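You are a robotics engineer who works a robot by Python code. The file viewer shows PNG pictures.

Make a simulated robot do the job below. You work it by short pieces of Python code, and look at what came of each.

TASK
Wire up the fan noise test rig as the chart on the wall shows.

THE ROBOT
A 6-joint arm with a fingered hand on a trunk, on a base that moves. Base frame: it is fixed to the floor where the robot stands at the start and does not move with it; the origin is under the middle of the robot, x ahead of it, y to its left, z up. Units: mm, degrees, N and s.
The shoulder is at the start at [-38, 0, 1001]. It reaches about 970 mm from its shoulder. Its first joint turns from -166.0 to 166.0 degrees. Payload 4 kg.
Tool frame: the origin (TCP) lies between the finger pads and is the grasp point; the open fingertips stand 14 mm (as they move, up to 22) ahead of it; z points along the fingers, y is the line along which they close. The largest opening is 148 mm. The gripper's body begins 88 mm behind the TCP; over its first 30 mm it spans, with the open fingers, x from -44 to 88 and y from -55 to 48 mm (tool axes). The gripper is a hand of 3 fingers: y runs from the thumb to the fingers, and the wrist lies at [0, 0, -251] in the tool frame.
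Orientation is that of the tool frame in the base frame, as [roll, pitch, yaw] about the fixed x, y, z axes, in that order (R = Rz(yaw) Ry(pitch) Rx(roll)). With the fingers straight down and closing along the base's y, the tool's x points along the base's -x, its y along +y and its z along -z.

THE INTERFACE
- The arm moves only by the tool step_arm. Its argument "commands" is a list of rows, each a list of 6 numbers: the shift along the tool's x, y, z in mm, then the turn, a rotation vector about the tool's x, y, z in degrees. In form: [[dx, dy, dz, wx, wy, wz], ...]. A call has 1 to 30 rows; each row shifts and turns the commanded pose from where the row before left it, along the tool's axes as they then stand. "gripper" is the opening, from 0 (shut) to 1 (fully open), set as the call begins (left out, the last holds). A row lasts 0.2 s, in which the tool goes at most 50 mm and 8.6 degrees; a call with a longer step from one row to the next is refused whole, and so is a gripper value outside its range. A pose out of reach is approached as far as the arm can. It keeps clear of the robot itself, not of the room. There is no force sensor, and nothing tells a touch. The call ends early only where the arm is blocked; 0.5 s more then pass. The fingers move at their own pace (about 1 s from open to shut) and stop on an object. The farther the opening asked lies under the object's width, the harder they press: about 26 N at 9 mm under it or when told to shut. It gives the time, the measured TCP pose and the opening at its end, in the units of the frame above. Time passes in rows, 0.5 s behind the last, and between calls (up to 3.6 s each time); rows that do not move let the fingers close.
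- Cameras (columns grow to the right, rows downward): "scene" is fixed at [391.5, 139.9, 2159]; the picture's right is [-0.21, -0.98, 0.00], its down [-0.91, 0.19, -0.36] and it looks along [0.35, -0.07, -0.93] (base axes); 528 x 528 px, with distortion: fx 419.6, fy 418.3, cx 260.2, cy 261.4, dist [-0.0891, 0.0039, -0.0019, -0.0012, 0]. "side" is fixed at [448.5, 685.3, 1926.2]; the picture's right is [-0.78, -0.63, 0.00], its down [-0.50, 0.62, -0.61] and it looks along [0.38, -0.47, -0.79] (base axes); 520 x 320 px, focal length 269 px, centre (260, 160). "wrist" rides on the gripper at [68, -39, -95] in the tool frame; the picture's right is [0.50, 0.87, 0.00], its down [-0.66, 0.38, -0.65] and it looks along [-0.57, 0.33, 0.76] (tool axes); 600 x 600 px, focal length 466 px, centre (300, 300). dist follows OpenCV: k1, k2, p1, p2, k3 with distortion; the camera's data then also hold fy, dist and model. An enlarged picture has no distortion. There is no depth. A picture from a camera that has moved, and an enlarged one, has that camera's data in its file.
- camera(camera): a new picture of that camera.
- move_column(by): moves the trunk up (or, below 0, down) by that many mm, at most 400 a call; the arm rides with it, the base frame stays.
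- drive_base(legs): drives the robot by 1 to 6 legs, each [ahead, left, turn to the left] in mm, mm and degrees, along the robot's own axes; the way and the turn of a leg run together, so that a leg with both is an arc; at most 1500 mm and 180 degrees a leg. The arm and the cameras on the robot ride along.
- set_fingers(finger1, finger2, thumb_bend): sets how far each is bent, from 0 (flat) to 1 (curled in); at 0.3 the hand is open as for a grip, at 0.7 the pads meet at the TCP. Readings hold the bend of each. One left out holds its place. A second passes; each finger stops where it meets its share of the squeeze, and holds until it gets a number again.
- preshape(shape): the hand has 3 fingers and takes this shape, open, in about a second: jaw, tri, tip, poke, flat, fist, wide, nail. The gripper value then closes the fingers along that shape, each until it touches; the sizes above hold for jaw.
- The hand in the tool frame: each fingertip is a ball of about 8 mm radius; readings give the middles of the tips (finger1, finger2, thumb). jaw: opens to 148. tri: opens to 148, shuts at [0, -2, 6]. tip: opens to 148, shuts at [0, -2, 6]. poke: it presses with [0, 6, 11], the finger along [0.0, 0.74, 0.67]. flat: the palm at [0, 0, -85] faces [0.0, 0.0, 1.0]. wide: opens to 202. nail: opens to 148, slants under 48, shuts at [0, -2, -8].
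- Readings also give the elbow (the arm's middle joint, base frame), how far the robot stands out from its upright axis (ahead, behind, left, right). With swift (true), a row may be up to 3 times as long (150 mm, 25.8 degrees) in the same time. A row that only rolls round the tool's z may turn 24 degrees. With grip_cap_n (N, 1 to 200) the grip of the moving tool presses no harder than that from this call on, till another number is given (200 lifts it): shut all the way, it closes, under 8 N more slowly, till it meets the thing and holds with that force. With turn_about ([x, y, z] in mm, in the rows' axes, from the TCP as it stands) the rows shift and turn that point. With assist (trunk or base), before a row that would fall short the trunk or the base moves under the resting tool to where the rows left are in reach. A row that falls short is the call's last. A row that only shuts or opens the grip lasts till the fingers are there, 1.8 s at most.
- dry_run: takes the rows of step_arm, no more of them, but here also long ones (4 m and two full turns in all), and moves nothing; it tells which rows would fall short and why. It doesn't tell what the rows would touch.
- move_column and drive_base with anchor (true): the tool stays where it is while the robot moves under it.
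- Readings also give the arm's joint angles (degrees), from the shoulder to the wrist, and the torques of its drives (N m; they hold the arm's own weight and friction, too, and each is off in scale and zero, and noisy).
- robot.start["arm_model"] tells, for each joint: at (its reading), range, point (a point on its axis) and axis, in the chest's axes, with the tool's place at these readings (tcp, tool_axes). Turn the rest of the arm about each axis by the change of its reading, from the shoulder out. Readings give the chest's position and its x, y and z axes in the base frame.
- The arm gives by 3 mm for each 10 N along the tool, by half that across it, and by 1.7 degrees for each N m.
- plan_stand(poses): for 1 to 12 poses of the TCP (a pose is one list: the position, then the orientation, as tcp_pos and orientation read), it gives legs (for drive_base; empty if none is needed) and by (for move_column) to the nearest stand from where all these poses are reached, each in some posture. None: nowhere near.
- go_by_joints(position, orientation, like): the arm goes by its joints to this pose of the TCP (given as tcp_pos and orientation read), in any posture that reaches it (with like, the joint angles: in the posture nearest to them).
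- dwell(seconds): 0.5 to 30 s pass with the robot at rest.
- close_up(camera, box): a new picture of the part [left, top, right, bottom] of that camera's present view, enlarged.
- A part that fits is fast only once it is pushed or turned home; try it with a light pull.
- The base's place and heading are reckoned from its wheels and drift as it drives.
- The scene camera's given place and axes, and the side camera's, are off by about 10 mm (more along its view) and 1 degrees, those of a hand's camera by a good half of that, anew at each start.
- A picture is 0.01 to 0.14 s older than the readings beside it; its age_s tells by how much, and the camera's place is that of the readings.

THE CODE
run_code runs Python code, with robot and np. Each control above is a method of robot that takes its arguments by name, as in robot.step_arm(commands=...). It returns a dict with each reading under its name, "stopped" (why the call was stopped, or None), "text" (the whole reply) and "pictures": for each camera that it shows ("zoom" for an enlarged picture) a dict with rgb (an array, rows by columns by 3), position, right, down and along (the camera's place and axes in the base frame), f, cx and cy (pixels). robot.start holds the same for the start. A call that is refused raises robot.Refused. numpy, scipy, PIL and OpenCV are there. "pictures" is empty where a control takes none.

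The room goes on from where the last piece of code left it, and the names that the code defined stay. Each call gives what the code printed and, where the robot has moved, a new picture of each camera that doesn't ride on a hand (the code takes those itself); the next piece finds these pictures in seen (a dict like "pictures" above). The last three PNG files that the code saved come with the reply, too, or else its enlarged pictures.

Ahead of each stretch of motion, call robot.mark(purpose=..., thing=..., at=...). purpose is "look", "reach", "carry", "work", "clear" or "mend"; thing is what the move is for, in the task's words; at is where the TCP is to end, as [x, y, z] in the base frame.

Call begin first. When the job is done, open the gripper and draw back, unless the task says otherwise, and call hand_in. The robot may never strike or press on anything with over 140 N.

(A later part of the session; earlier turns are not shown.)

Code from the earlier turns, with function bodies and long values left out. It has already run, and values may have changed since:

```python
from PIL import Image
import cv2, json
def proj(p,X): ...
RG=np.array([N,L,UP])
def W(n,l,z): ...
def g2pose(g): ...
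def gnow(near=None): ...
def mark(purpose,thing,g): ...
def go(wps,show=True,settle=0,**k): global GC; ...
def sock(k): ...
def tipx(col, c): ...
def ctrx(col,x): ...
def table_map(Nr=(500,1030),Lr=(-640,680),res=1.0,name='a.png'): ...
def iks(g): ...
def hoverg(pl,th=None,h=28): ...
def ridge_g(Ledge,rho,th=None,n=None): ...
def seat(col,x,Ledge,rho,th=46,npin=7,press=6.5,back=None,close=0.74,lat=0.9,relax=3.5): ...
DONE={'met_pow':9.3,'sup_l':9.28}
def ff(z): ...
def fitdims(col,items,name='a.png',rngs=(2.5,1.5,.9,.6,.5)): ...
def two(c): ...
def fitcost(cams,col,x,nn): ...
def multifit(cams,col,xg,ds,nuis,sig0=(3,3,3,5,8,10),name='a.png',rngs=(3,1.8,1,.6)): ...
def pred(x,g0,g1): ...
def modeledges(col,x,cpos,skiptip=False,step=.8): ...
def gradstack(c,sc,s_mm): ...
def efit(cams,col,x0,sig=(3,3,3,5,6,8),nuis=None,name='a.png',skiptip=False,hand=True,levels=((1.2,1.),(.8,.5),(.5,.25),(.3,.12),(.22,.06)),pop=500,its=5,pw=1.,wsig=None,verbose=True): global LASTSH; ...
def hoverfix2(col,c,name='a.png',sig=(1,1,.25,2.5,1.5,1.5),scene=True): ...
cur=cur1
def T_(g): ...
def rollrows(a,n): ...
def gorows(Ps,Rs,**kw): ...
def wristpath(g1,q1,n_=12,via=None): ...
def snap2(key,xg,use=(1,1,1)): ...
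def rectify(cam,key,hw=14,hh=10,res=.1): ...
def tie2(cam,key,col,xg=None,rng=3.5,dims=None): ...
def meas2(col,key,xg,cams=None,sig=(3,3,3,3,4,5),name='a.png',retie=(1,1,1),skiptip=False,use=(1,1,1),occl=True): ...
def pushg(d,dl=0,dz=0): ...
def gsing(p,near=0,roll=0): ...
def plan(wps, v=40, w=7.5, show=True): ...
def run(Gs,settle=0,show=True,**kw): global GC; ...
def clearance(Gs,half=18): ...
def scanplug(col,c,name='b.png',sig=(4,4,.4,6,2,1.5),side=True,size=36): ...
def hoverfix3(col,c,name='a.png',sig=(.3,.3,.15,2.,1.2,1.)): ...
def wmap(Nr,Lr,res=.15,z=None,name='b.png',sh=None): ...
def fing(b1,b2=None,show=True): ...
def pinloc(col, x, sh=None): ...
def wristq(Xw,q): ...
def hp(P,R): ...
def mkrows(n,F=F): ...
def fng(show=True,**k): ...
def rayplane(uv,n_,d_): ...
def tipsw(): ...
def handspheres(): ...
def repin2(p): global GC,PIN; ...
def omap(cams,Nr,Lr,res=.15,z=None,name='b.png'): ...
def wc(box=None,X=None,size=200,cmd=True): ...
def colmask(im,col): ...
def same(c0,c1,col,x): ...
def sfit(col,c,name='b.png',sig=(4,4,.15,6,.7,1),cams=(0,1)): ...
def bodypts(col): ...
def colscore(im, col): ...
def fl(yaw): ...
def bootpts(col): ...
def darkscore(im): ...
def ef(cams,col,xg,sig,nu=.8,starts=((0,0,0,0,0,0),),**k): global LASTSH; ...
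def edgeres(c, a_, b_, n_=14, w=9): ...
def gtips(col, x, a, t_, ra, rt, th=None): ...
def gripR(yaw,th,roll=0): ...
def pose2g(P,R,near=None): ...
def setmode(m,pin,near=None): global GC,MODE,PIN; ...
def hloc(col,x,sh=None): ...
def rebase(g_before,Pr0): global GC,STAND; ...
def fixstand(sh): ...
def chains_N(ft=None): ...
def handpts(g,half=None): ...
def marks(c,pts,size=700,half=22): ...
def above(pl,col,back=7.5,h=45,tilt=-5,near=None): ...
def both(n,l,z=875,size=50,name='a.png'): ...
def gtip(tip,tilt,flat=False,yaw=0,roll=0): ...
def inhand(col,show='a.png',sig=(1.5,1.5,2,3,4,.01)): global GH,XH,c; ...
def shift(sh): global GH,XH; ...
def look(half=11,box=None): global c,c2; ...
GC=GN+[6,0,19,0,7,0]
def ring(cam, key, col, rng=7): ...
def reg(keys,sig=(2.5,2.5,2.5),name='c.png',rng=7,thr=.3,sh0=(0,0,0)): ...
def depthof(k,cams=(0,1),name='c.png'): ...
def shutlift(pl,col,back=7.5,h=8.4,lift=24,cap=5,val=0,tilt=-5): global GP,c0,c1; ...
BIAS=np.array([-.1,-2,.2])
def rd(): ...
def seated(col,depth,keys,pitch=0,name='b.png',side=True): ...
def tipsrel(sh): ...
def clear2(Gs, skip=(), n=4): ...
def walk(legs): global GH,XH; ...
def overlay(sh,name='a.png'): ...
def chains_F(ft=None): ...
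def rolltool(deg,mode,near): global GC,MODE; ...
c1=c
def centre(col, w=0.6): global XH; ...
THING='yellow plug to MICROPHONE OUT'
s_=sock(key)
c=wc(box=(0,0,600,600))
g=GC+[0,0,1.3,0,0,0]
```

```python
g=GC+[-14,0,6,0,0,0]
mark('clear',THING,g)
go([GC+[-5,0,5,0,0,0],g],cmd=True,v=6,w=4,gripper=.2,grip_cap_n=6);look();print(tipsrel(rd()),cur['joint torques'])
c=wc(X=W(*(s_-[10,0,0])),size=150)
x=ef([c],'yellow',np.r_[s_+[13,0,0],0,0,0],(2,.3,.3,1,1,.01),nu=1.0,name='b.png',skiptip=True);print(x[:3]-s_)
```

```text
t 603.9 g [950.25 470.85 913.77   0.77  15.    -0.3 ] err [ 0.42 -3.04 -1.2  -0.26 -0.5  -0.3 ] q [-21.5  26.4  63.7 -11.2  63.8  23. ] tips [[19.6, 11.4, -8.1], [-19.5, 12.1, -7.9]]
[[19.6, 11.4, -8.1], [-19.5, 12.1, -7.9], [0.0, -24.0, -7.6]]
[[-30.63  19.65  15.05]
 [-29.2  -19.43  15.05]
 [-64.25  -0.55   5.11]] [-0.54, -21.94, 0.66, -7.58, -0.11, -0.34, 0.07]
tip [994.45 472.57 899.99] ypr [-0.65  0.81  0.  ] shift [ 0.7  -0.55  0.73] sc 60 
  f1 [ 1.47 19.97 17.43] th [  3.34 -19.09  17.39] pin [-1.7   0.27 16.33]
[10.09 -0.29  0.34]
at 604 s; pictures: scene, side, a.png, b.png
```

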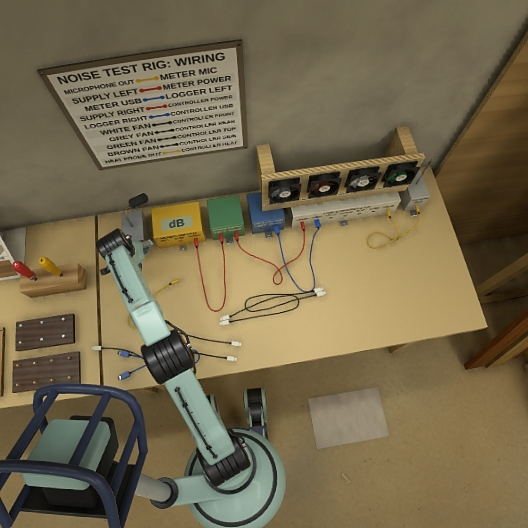

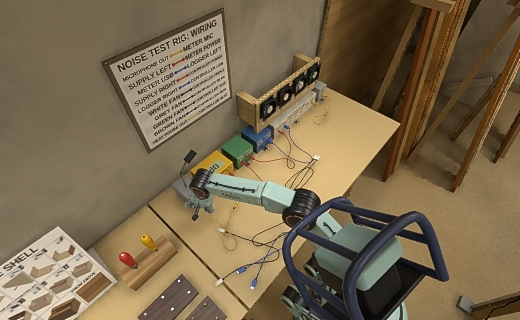

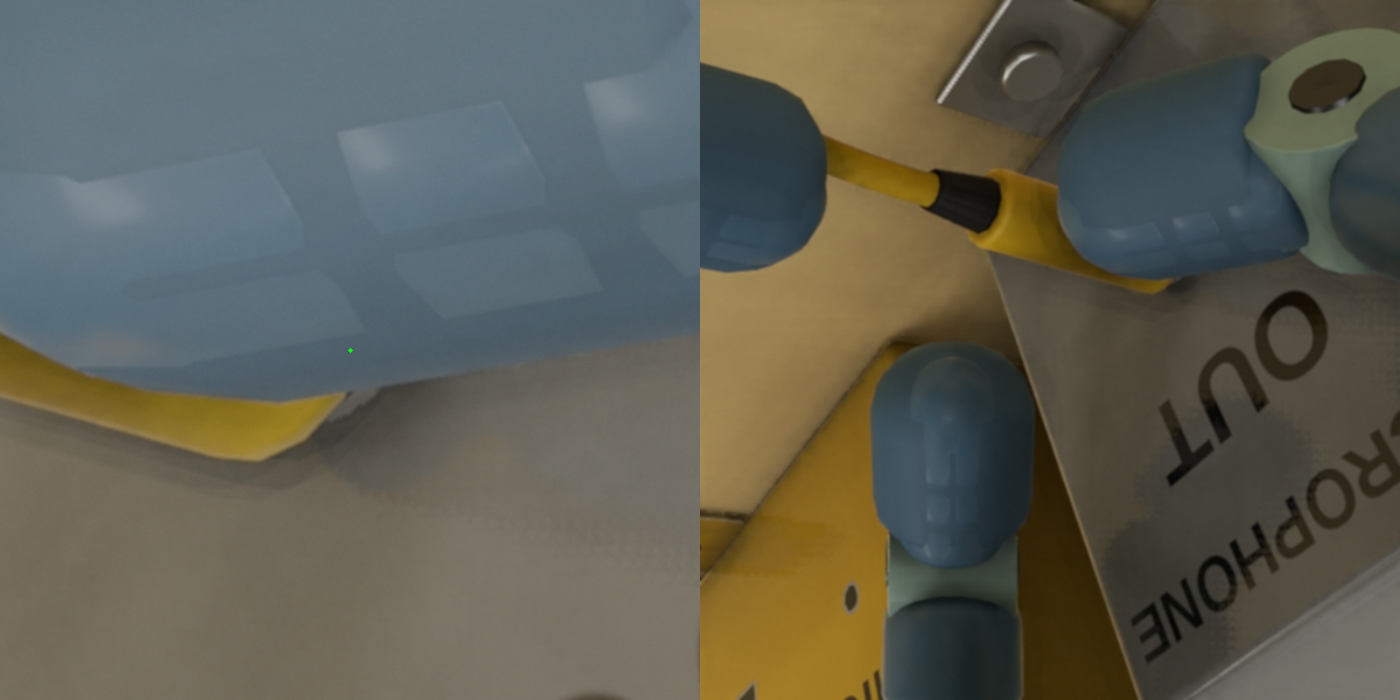

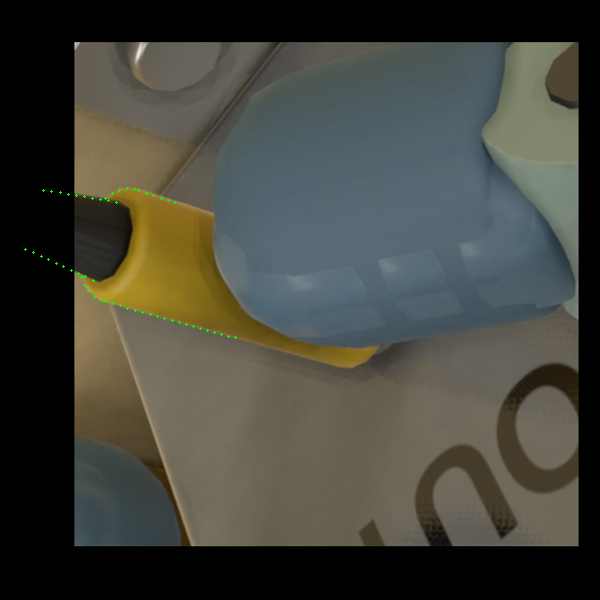

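```python
def gpt(X,pt,hd,tilt,roll=0):
    g=np.r_[0,0,0,hd,tilt,roll];P,R=g2pose(g);g[:3]=X-RG@(P+R@np.array(pt,float));return g
g=gpt(s_+[-39,.3,.8],(0,.8,-8.5),0.5,12);print(g,GC,clear2([g,g+[7,0,0,0,0,0]],skip=('mic_out',)))
mark('mend',THING,g)
go([(GC+g)/2+[-1,0,0,0,0,0],g],cmd=True,v=6,w=4,gripper=.16)
look();print(tipsrel(rd()))
c=wc(X=W(*(s_-[25,0,0])),size=150)
x=ef([c],'yellow',np.r_[s_+[11,0,0],0,0,0],(2,.3,.3,1,1,.01),nu=1.0,name='b.png',skiptip=True);print(x[:3]-s_)
```

```text
[952.01 473.22 901.36   0.5   12.     0.  ] [949.83 473.89 914.97   1.03  15.5    0.  ] [(-0.2, 'device', 'f2pip'), (4.0, 'device', 'f1dippip'), (25.5, 'table', 'thtip'), (33.7, 'table', 'f1tip')]
t 605.0 g [951.65 471.44 902.66   0.17  11.8   -0.3 ] err [-0.36 -1.77  1.3  -0.33 -0.2  -0.3 ] q [-21.   29.3  60.   -9.7  67.5  22.3] tips [[16.1, 10.6, -9.0], [-16.4, 10.5, -8.5]]
[[16.1, 10.6, -9.0], [-16.4, 10.5, -8.5], [-0.1, -19.8, -8.5]]
[[-29.92  16.71   4.43]
 [-29.63 -15.79   3.92]
 [-59.41   0.25  -2.38]]
tip [994.45 473.02 900.79] ypr [0.18 2.41 0.  ] shift [ 0.2  -1.03  1.29] sc 159 
  f1 [ 2.68 15.41  5.14] th [  2.85 -17.09   4.62] pin [-0.12 -0.7   3.64]
[10.09  0.16  1.13]
at 605 s; pictures: scene, side, a.png, b.png
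```

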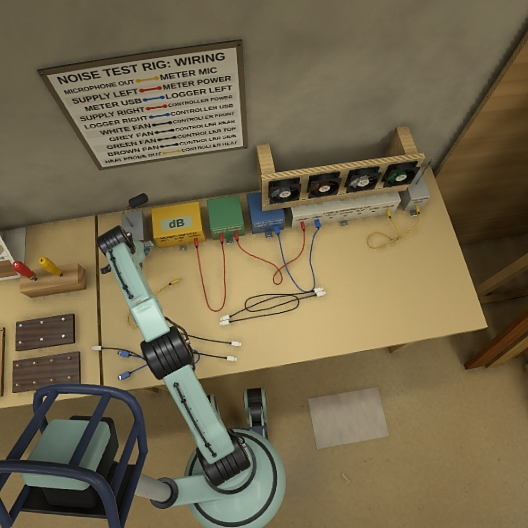

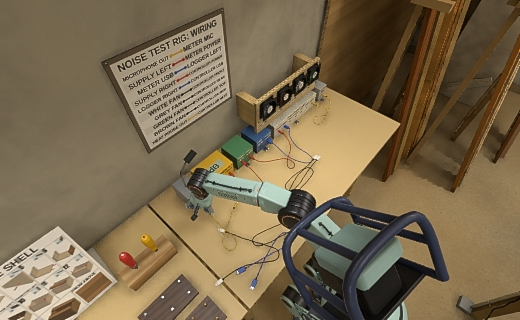

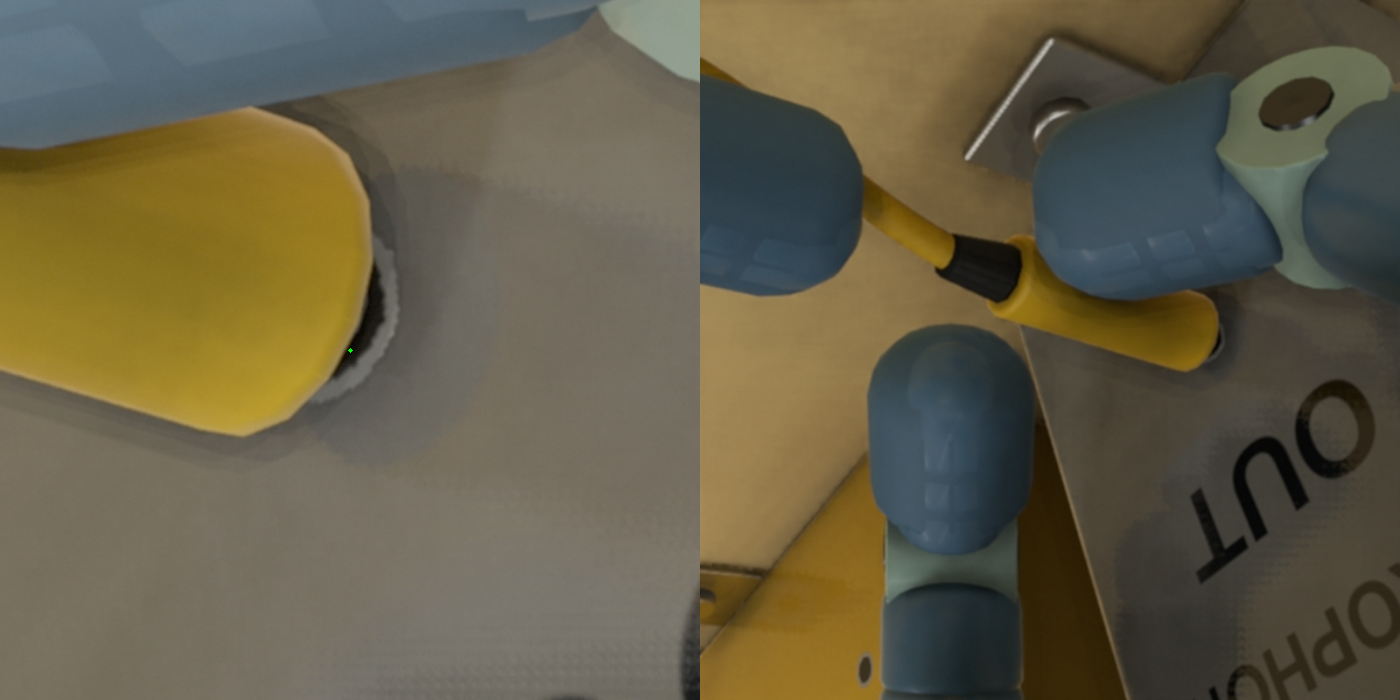

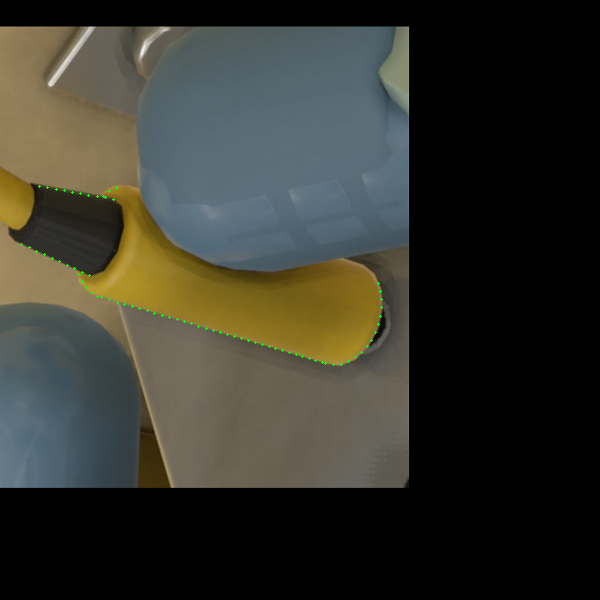

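```python
X=s_+[-39,.8,-.6]
g1=gpt(X,(0,.8,-8.5),0.5,12);g2=gpt(X+[8,0,.6],(0,.8,-8.5),0.5,16);print(g1,g2,clear2([g2],skip=('mic_out',)))
mark('work',THING,g2)
go([g1],cmd=True,v=2,gripper=0,grip_cap_n=18,settle=1);print(tipsrel(rd()))
go([g2],cmd=True,v=3,w=4)
look();print(tipsrel(rd()),cur['joint torques'])
```

```text
[952.01 473.72 899.96   0.5   12.     0.  ] [959.93 473.72 901.02   0.5   16.     0.  ] [(2.8, 'device', 'f2pip'), (4.5, 'device', 'f1dip'), (24.5, 'table', 'thdip'), (33.8, 'table', 'f2tip')]
t 605.9 g [951.48 470.53 899.37   0.17  11.9   -0.3 ] err [-0.53 -3.18 -0.59 -0.33 -0.1  -0.3 ] q [-21.   29.4  60.1  -9.7  67.3  22.3] tips [[13.1, 7.0, -7.4], [-10.3, 5.4, -7.2]]
[[-33.25  12.77  -1.17]
 [-34.57 -10.64  -1.7 ]
 [-54.43  -0.01  -6.82]]
t 607.2 g [959.25 472.89 899.92   0.47  15.6   -0.2 ] err [-0.68 -0.82 -1.1  -0.03 -0.4  -0.2 ] q [-21.2  27.8  63.6 -11.4  61.9  23.6] tips [[6.7, 0.2, -11.3], [-7.0, 0.1, -10.9]]
[[6.7, 0.2, -11.3], [-7.0, 0.1, -10.9], [0.5, -10.0, -9.0]]
[[-32.99   8.67   1.23]
 [-32.86  -5.03   0.81]
 [-42.11   2.39  -3.8 ]] [1.46, -23.32, 0.5, -10.0, -0.78, -2.17, 0.1]
at 608 s; pictures: scene, side, a.png
```

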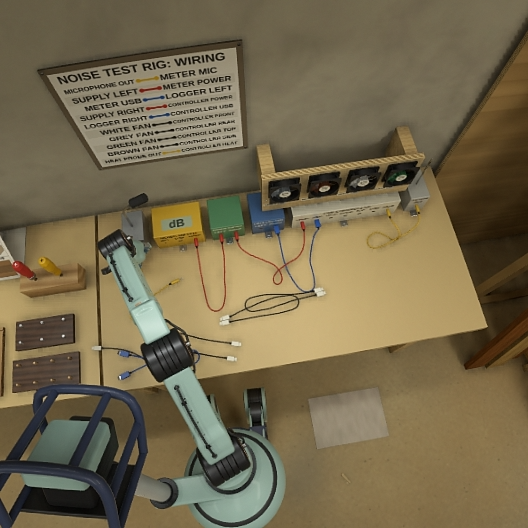

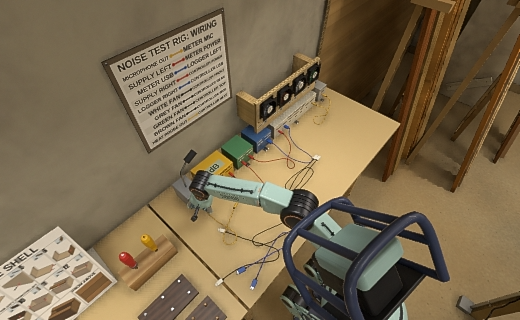

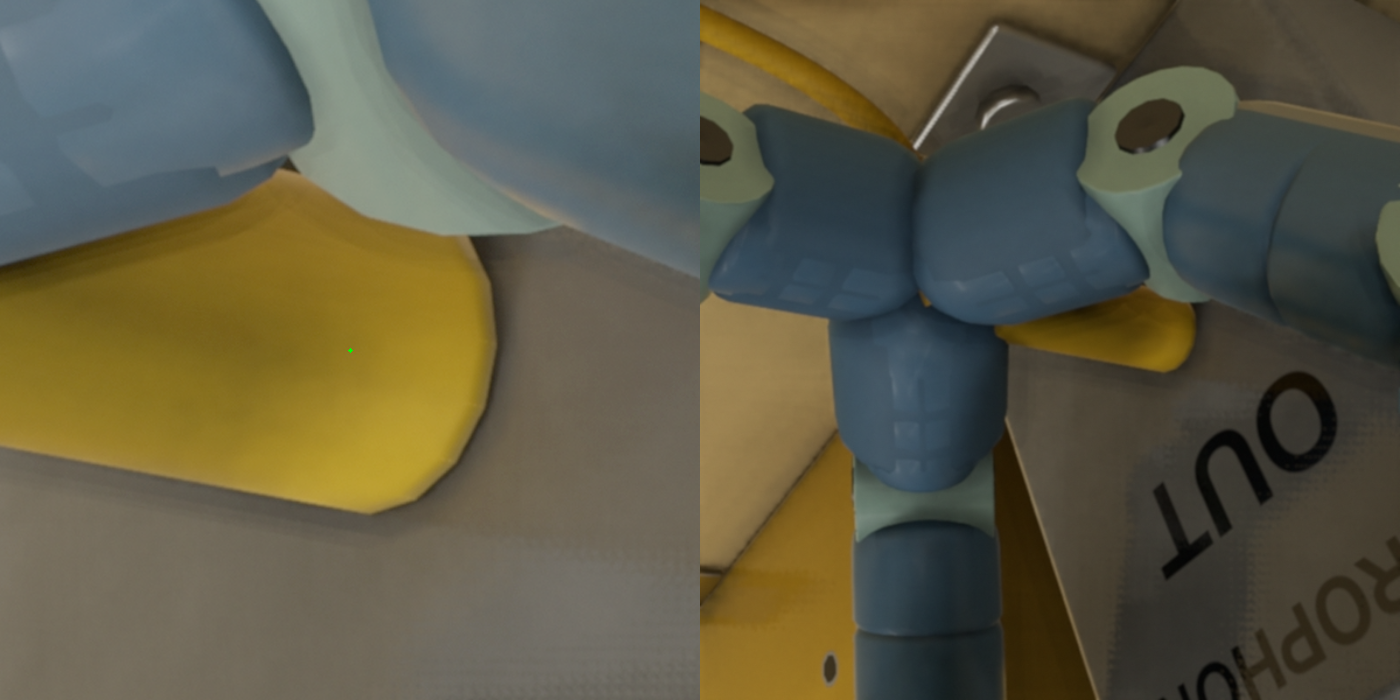

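```python
t=table_map((500,1030),(100,700),0.6,'a.png')
pl=sfit('yellow',(840,360,-70),'b.png');print(pl)
```

```text
yellow [856.38 365.04 -72.59] z 4.4 [-0.96  1.29]
[856.38 365.04 -72.59]
at 608 s; pictures: a.png, b.png
```

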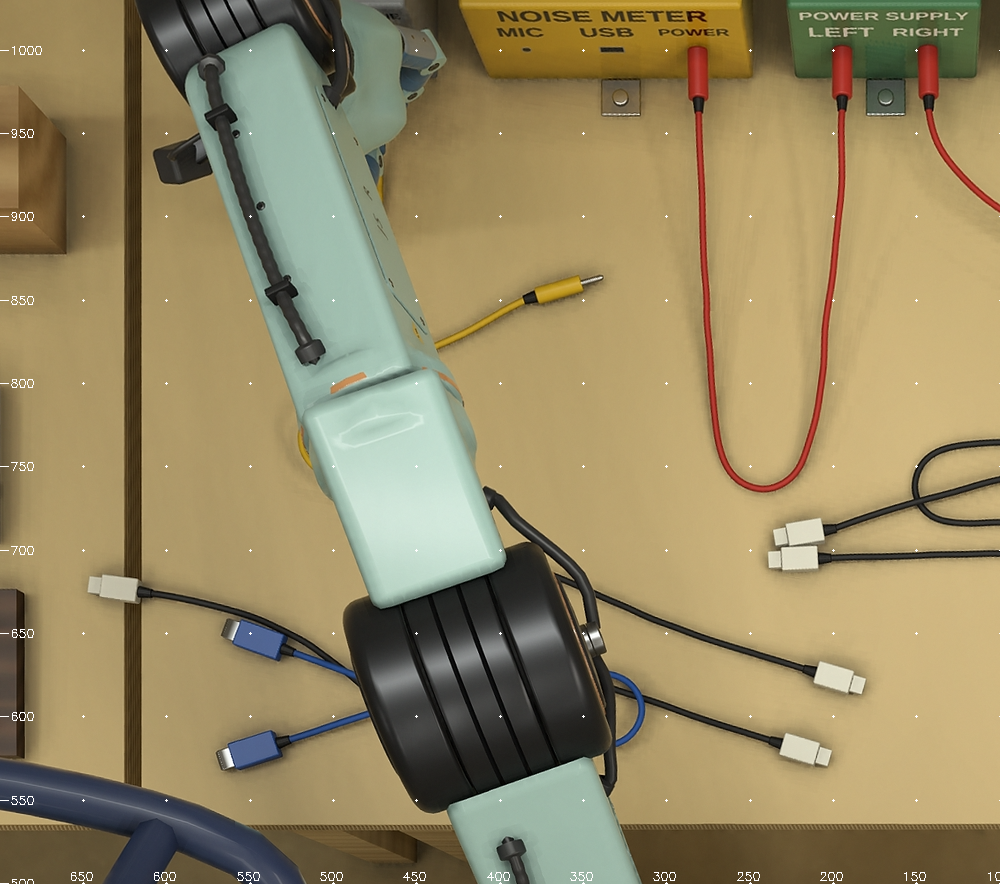

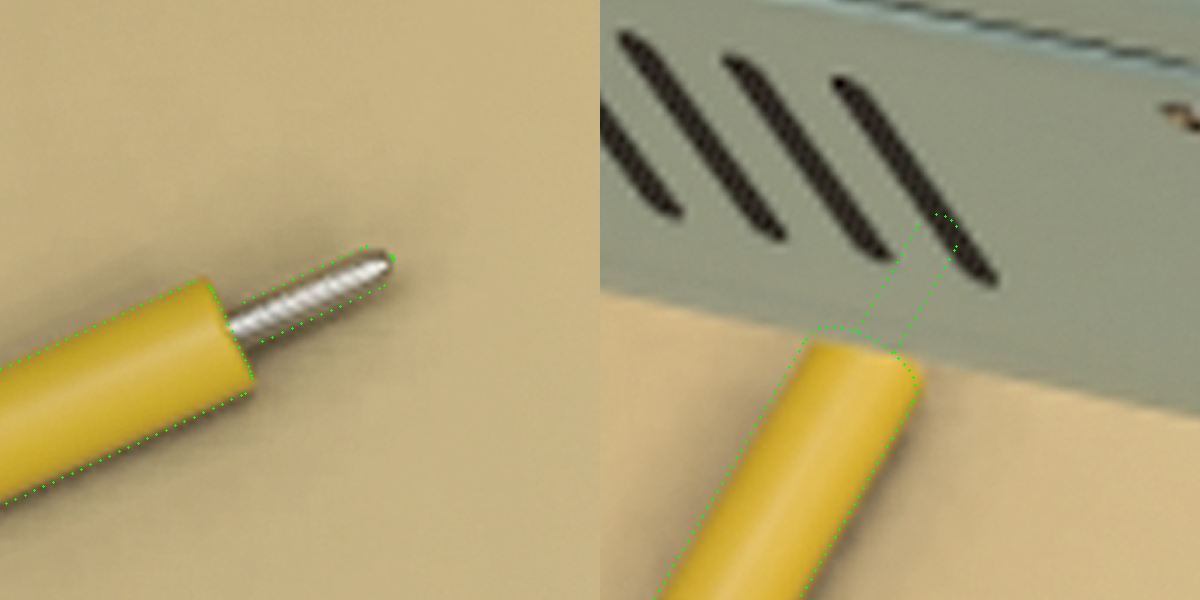

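```python
DONE['mic_out']=14
col='yellow';ga=above(pl,col,10.5,h=17,tilt=-8);print(ga)
g1=GC+[-5,0,3,0,0,0];g2=GC+[-14,0,22,0,-2,0];g3=np.r_[905,430,935,-25,5,0];g4=ga+[4,6,32,6,0,0]
Gs,ok=plan([g2,g3,g4,ga],v=36);print(clear2(Gs[1:],skip=('mic_out',)))
mark('clear',THING,g2)
go([g1],cmd=True,v=3,gripper=.15,grip_cap_n=6,settle=1)
THING='yellow plug to NOISE METER MIC'
Gs,ok=plan([g2,g3,g4,ga],v=36)
mark('reach',THING,ga)
if ok: run(Gs)
c0=wc();x=ef([c0],col,tipx(col,pl),(2,2,.15,3,.5,.01),nu=.8,name='a.png')
DONE['mic_out']=depthof('mic_out')
```

```text
[855.34 368.38 876.6  -72.59  -8.     0.  ]
14 rows 1 0 every row is in reach []
[(11.5, 'table', 'thtip'), (11.7, 'table', 'f2tip'), (12.1, 'table', 'f1tip'), (34.2, 'device', 'f1pip')]
t 609.2 g [956.52 473.15 903.43   0.47  15.7   -0.2 ] err [ 1.58 -0.57 -0.59 -0.03 -0.3  -0.2 ] q [-21.4  27.1  64.3 -11.5  61.9  23.8] tips [[17.0, 8.9, -7.8], [-16.9, 10.1, -7.9]]
13 rows 1 0 every row is in reach []
t 612.3 g [853.71 367.   877.26 -73.03  -8.1   -0.5 ] err [-1.62 -1.38  0.66 -0.44 -0.1  -0.5 ] q [-8.  18.8 80.5  6.5 69.5 78.3] tips [[17.0, 8.9, -7.8], [-16.9, 10.1, -7.9]]
tip [864.45 337.9  864.58] ypr [-72.71   0.07   0.  ] shift [0.09 0.08 0.36] sc 239 
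  f1 [11.47 17.47 12.03] th [ 12.74 -16.43  11.96] pin [10.15  0.46 12.42]
mic_out depth 14.2 of 14 off [0.05 0.21] [ 0.16  1.66 -0.  ]
at 612 s; pictures: scene, side, a.png, c.png
```

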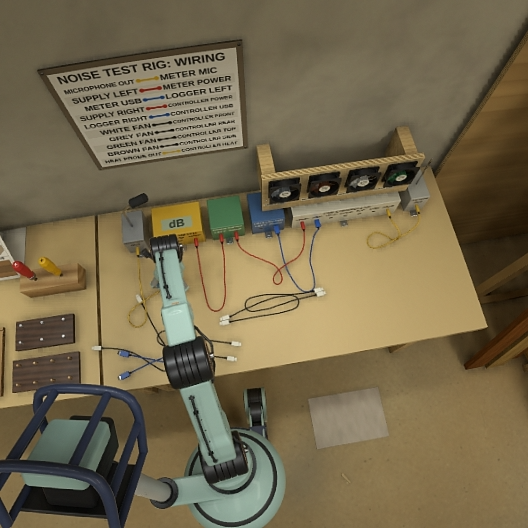

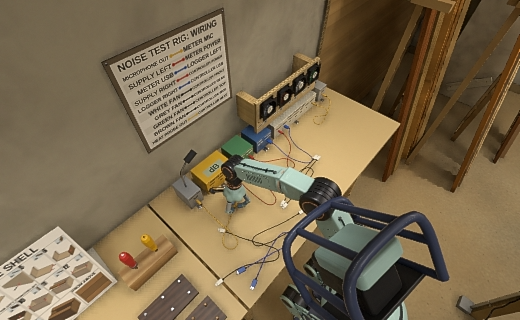

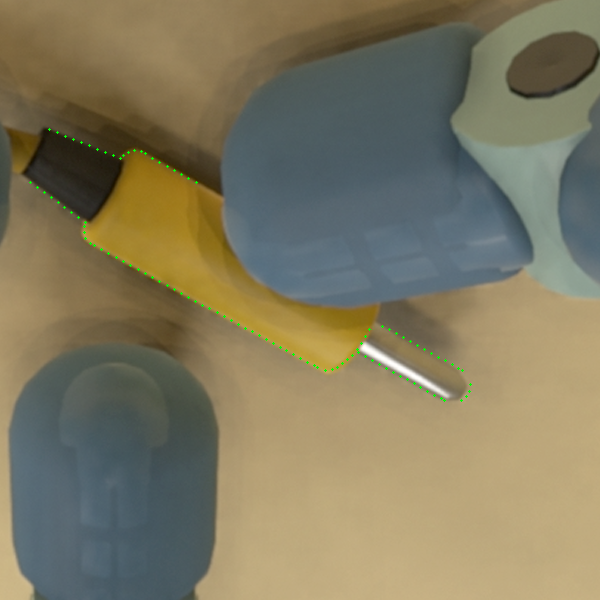

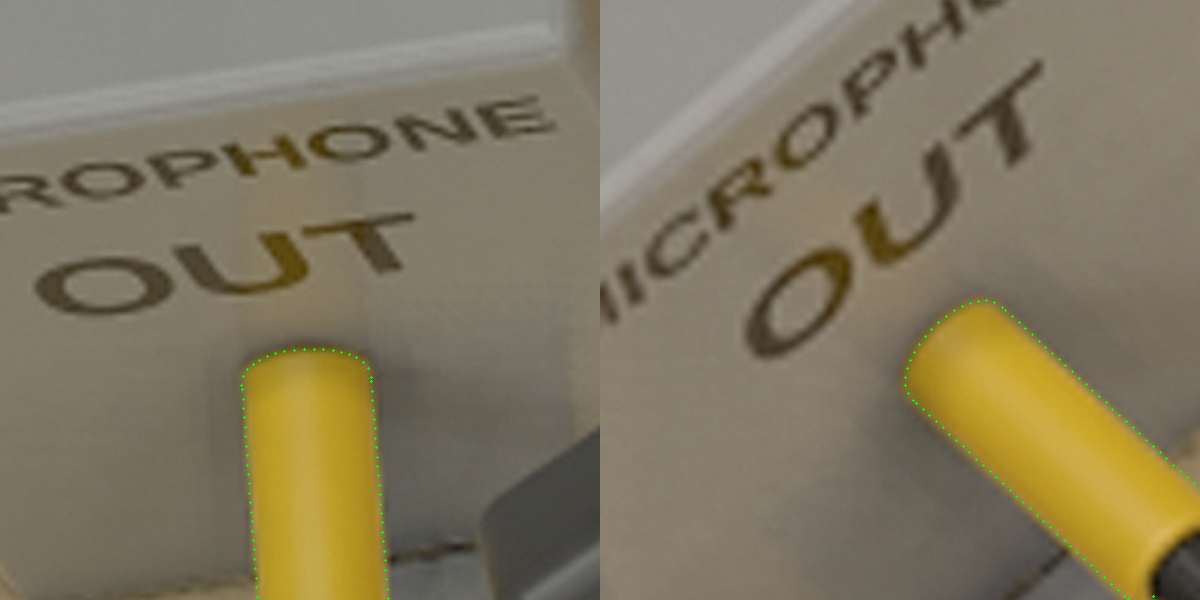

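```python
GC[:3]+=LASTSH;pl=ctrx(col,x)
mark('reach',THING,above(pl,col,10.5,h=8.5,tilt=-8))
shutlift(pl,col,10.5,h=8.5,val=0,cap=5,tilt=-8)
XH=tipx(col,pl);GH=GP.copy();XH[4]=10
xp=pred(XH,GH,GC);x=ef([c1],col,xp,(2,2,3,4,10,.01),nu=.1,name='a.png',starts=((0,0,0,0,0,0),(0,0,4,0,8,0),(0,0,-4,0,-8,0)));XH,GH=x.copy(),GC.copy()
Image.fromarray(c1['rgb']).save('b.png')
```

```text
t 613.1 g [853.1  367.27 868.16 -72.93  -8.1   -0.4 ] err [-1.99 -0.7   0.06 -0.22 -0.1  -0.4 ] q [-8.  19.2 81.2  6.6 68.4 78. ] tips [[17.0, 8.9, -7.8], [-16.9, 10.1, -7.9]]
shut 614.8 [[11.2, 4.1, -8.0], [-8.8, 2.3, -8.7], [-1.0, -8.9, -10.5]] 5.3
t 615.8 g [853.68 367.6  891.56 -72.93  -8.1   -0.4 ] err [-1.41 -0.37 -0.54 -0.22 -0.1  -0.4 ] q [-8.1 18.2 78.9  6.4 71.8 78.5] tips [[9.5, 4.3, -7.8], [-8.8, 2.3, -8.7]]
lifted [[9.5, 4.3, -7.8], [-8.8, 2.3, -8.7], [-0.7, -9.0, -9.4]] 4.6
tip [866.45 330.8  891.88] ypr [-71.94   7.59  -0.  ] shift [-0.    0.01 -0.  ] sc 108 
  f1 [ 0.48 10.27  6.  ] th [-1.45 -8.    7.44] pin [3.49 0.73 5.35]
at 616 s; pictures: scene, side, a.png, b.png
```

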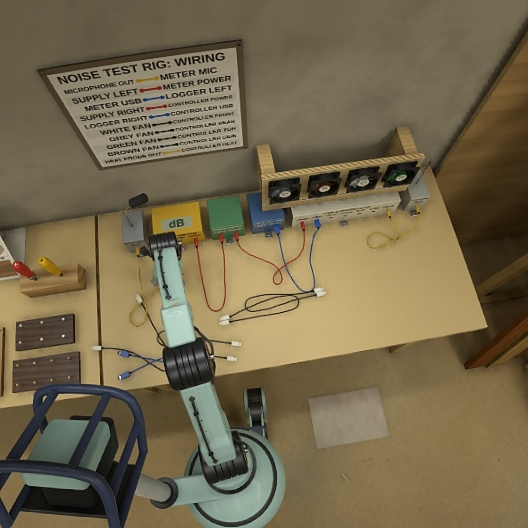

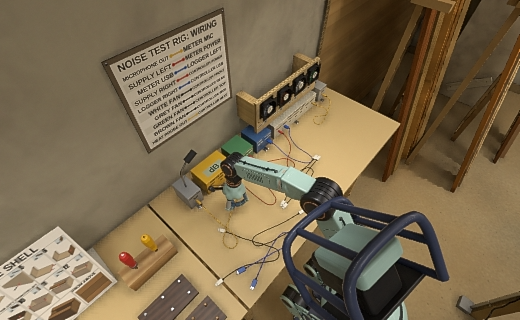

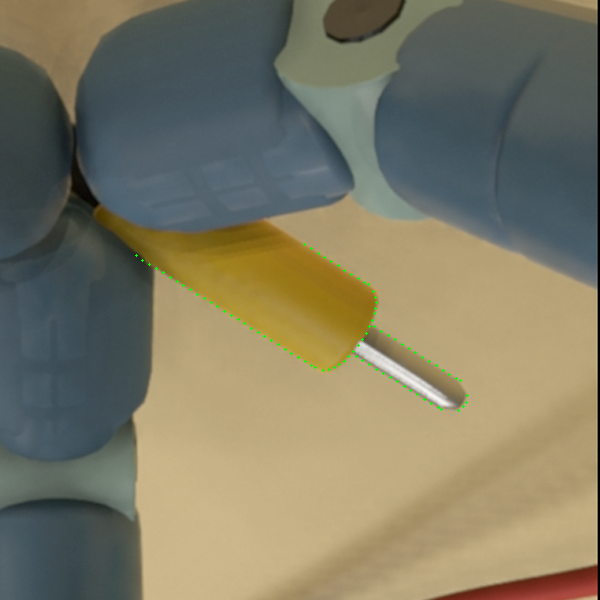

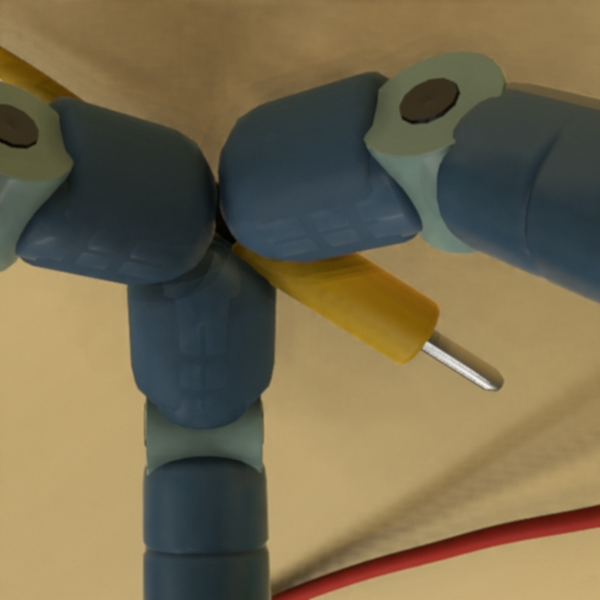

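```python
key='met_mic';s_=sock(key)
for tl in (-8,-5,-2):
    g=gtip(s_+[-1,0,0],tl);print(tl,g,pred(XH,GH,g)[3:],clear2([g]))
g=gtip(s_+[-14,0,0],-5)
gm=np.r_[895,372,902,-35,-7,0]
Gs,ok=plan([gm,g],v=14,w=6);mark('carry',THING,g)
if ok: run(Gs)
print(cur['fingertips']);x=inhand(col)
sh=reg([key,'met_usb'],sh0=rd());print(rd())
```

```text
-8 [944.53 378.97 899.88  -0.77  -8.     0.  ] [ 0.    7.59 -0.  ] [(6.0, 'device', 'f1pipbase'), (7.4, 'device', 'f2pipbase'), (24.4, 'device', 'body'), (31.3, 'table', 'f1tip')]
-5 [944.58 378.98 897.85  -0.78  -5.     0.  ] [-0.   10.59 -0.04] [(8.4, 'device', 'f1pip'), (9.9, 'device', 'f2pipbase'), (24.7, 'device', 'body'), (29.2, 'table', 'f1tip')]
-2 [944.72 378.98 895.82  -0.79  -2.     0.  ] [-0.   13.59 -0.08] [(10.0, 'device', 'f1pip'), (11.6, 'device', 'f2pip'), (24.9, 'device', 'body'), (27.0, 'table', 'f1tip')]
14 rows 1 0 every row is in reach []
t 619.1 g [931.14 377.73 897.56  -0.83  -5.4   -0.3 ] err [-0.44 -1.25 -0.29 -0.06 -0.4  -0.3 ] q [-10.6  35.   48.   -1.6  89.4  11.3] tips [[9.5, 4.3, -7.8], [-8.8, 2.3, -8.7]]
[[9.5, 4.3, -7.8], [-8.8, 2.3, -8.7], [-0.7, -9.0, -9.4]]
tip [970.64 375.62 897.9 ] ypr [-3.88  7.55 -0.04] shift [-0.    0.01 -0.01] sc 48 
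  f1 [-0.54 10.02  5.66] th [-1.32 -8.35  6.83] pin [3.13 0.71 5.09]
met_mic [ 0.  -1.  -0.9] 0.87
met_usb [ 0.  -1.5 -0.8] 0.89
shift [ 0.83  0.37 -0.  ] rot [ 0.   -0.01  0.  ] sd [0.91 0.86 0.92] chi 0.3
[-0.34  0.75 -0.49]
at 619 s; pictures: scene, side, a.png, c.png
```

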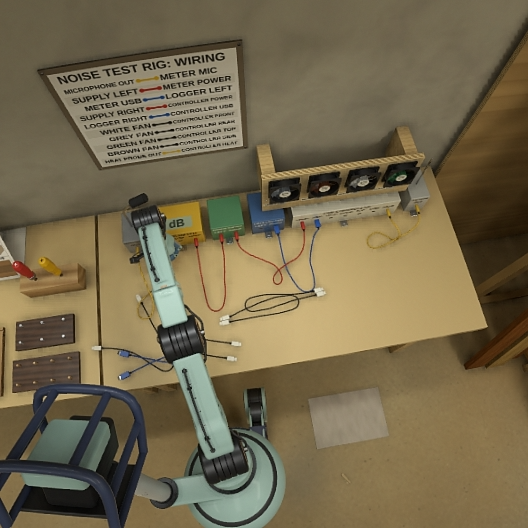

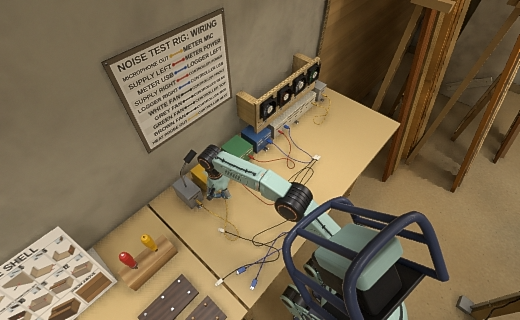

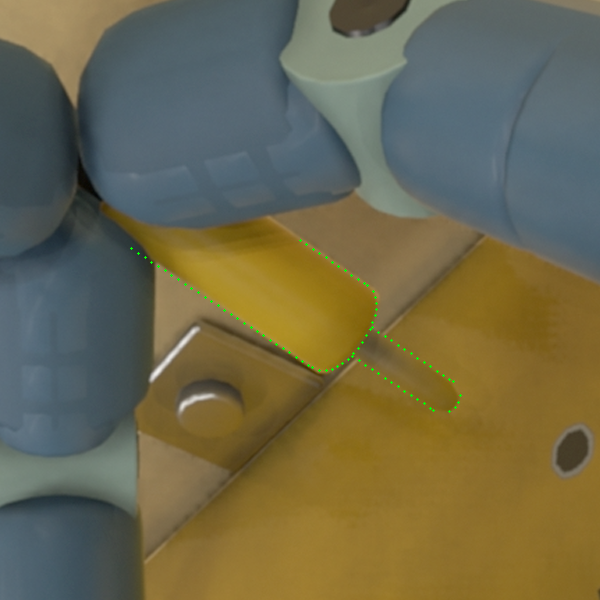

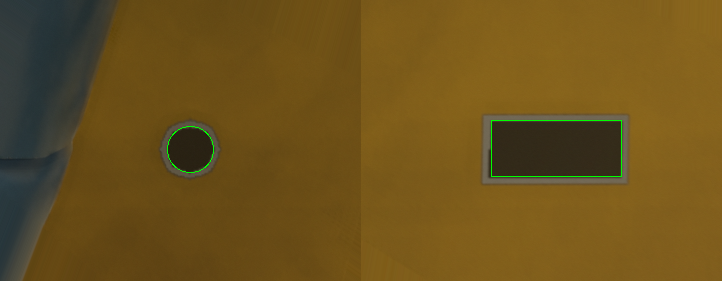

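```python
c3=wc()
a=c1['rgb'].astype(float);b=c3['rgb'].astype(float)
def ed(a):
    g=cv2.GaussianBlur(a,(0,0),1.2);e=np.sqrt(sum(cv2.Sobel(g[...,k],cv2.CV_64F,1,0)**2+cv2.Sobel(g[...,k],cv2.CV_64F,0,1)**2 for k in range(3)));return e
ea,eb=ed(a),ed(b)
im=np.dstack([np.clip(ea*2.5,0,255),np.clip(eb*8,0,255),np.clip(eb*8,0,255)]).astype(np.uint8)
Image.fromarray(np.hstack([cv2.resize(im[200:450,200:550],None,fx=2.8,fy=2.8),cv2.resize(np.clip(b[200:450,200:550]*1.8,0,255).astype(np.uint8),None,fx=2.8,fy=2.8)])).save('a.png')
```

```text
at 619 s; pictures: a.png
```

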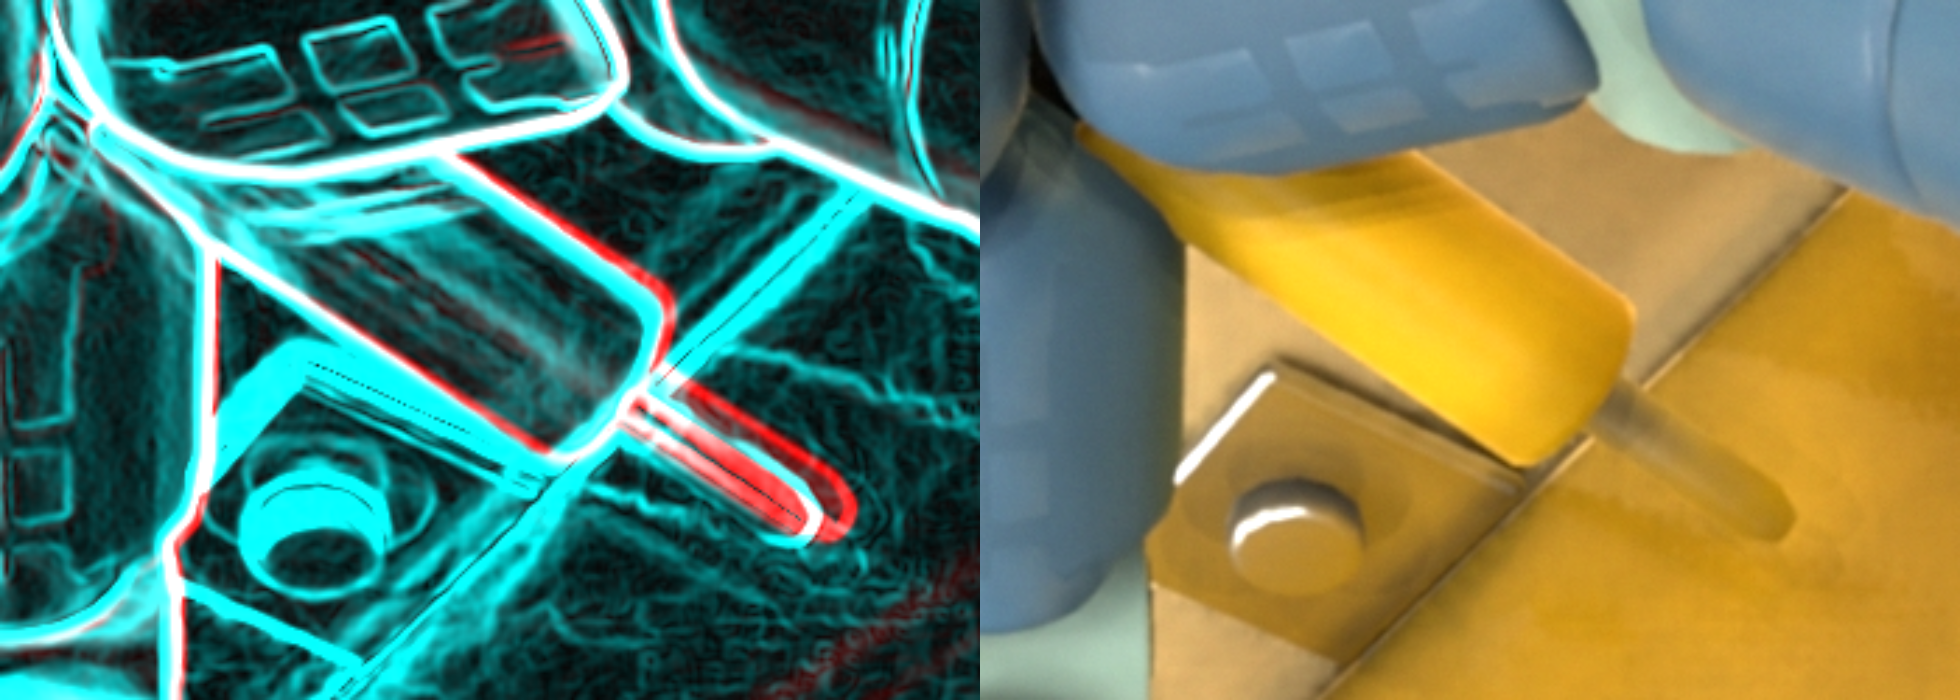

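```python
shift(sh)
g=gtip(s_+[-1.5,0,-.1],-4);print(g,pred(XH,GH,g),clear2([g]))
mark('carry',THING,g);go([g],cmd=True,v=4);look()
im=np.array(Image.open('a.png')).astype(float);Image.fromarray(np.clip(im*1.7,0,255).astype(np.uint8)).save('a.png');print(rd())
```

```text
[943.71 378.95 898.82   3.11  -4.     0.  ] [982.9  378.25 899.56  -0.     8.55   0.01] [(8.6, 'device', 'f2pip'), (12.8, 'device', 'f1pip'), (26.5, 'device', 'body'), (30.1, 'table', 'f1tip')]
t 620.2 g [943.04 377.8  898.2    2.77  -4.4   -0.4 ] err [-0.67 -1.15 -0.62 -0.34 -0.4  -0.4 ] q [-10.6  36.9  44.2  -2.3  90.3   7.5] tips [[9.5, 4.3, -7.8], [-8.8, 2.3, -8.7]]
[[9.5, 4.3, -7.8], [-8.8, 2.3, -8.7], [0.3, -9.4, -10.1]]
[-0.57  0.85 -0.82]
at 620 s; pictures: scene, side, a.png
```

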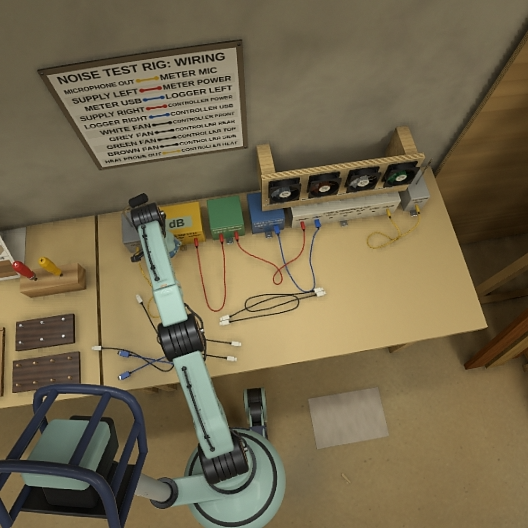

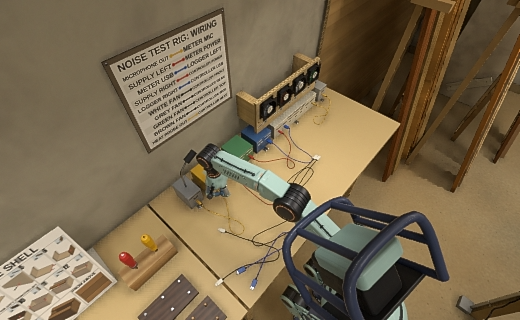

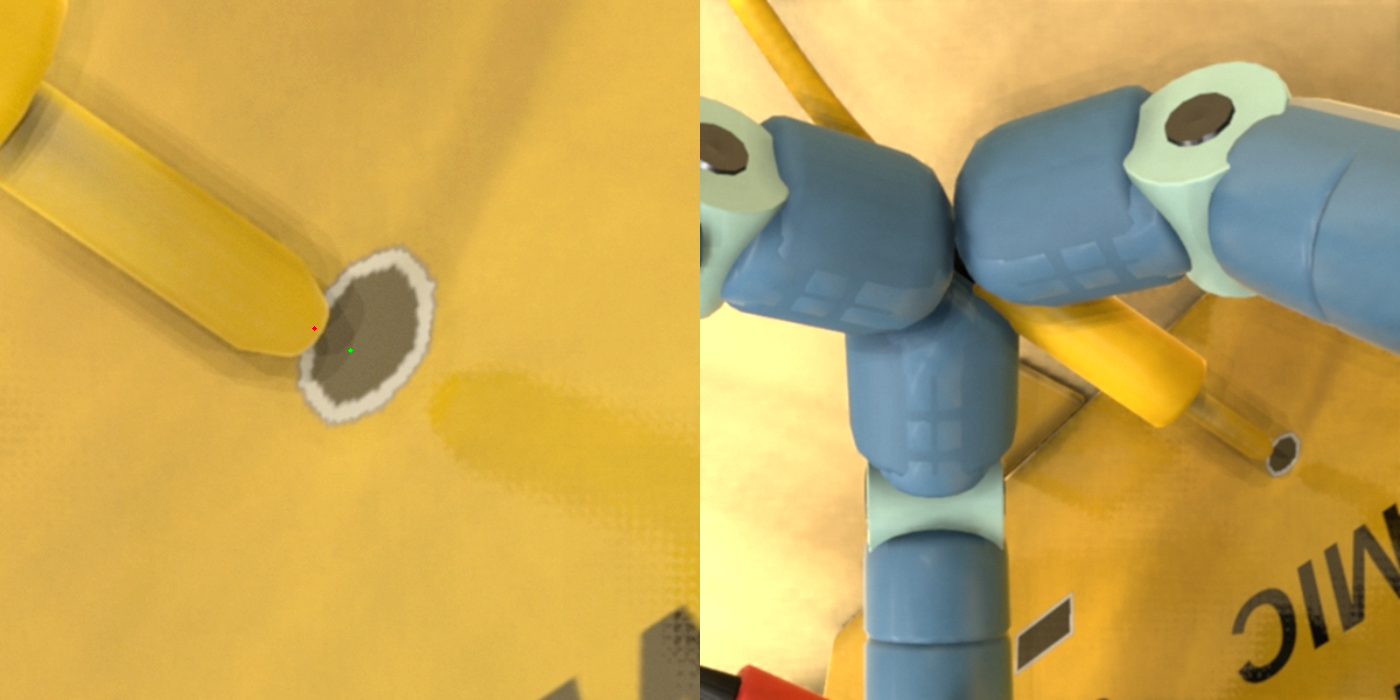

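```python
def jac(c,X,half=11,size=700):
    p0=proj(c,W(*X)[None])[0];sc=np.linalg.norm(W(*X)-c['position'])/c['f']   # mm per px
    k=size/(2*half)*sc
    return np.array([(proj(c,W(*(X+e))[None])[0]-p0)*k for e in np.eye(3)]).T
J=jac(c,s_);print(J)
def aimfrom(tip,refl,hole):
    mid=(np.array(tip)+refl)/2;d=np.linalg.solve(J[:,1:],mid-hole);gap=(np.array(refl)-tip)@J[:,0]/(J[:,0]@J[:,0])/2;print('l,z off',d,'gap',gap);return d,gap
aimfrom((318,338),(432,400),(367,335))
```

```text
[[ 25.29  24.28   6.16]
 [ 13.65 -18.2   26.09]]
l,z off [-0.   1.3] gap 2.2572379086781984
at 620 s; pictures: none, as the robot has not moved
```

```python
XH=pred(XH,GH,GC);GH=GC.copy();XH[:3]=s_+[-2.25,0,1.3]
g1=gtip(s_+[-.8,0,-.5],-4);g2=gtip(s_+[4.5,0,-.1],-3.5);print(g1,g2,clear2([g2]))
mark('work',THING,g2);go([g1,g2],cmd=True,v=1.6)
def lookb(k=1.7,**kw):
    look(**kw);im=np.array(Image.open('a.png')).astype(float);Image.fromarray(np.clip(im*k,0,255).astype(np.uint8)).save('a.png');print(rd())
lookb(1.5)
```

```text
[945.16 378.95 897.02   3.11  -4.     0.  ] [950.48 378.95 897.09   3.11  -3.5    0.  ] [(2.2, 'device', 'f2pip'), (6.3, 'device', 'f1pip'), (25.1, 'device', 'body'), (28.3, 'table', 'f1tip')]
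t 622.0 g [948.44 376.75 897.77   2.77  -3.9   -0.1 ] err [-2.04 -2.2   0.68 -0.35 -0.4  -0.1 ] q [-10.3  37.9  42.6  -1.9  90.3   7.2] tips [[9.4, 2.2, -8.4], [-8.8, 2.3, -8.7]]
[[9.4, 2.2, -8.4], [-8.8, 2.3, -8.7], [-0.8, -9.1, -8.9]]
[-1.94 -0.2   0.48]
at 622 s; pictures: scene, side, a.png
```

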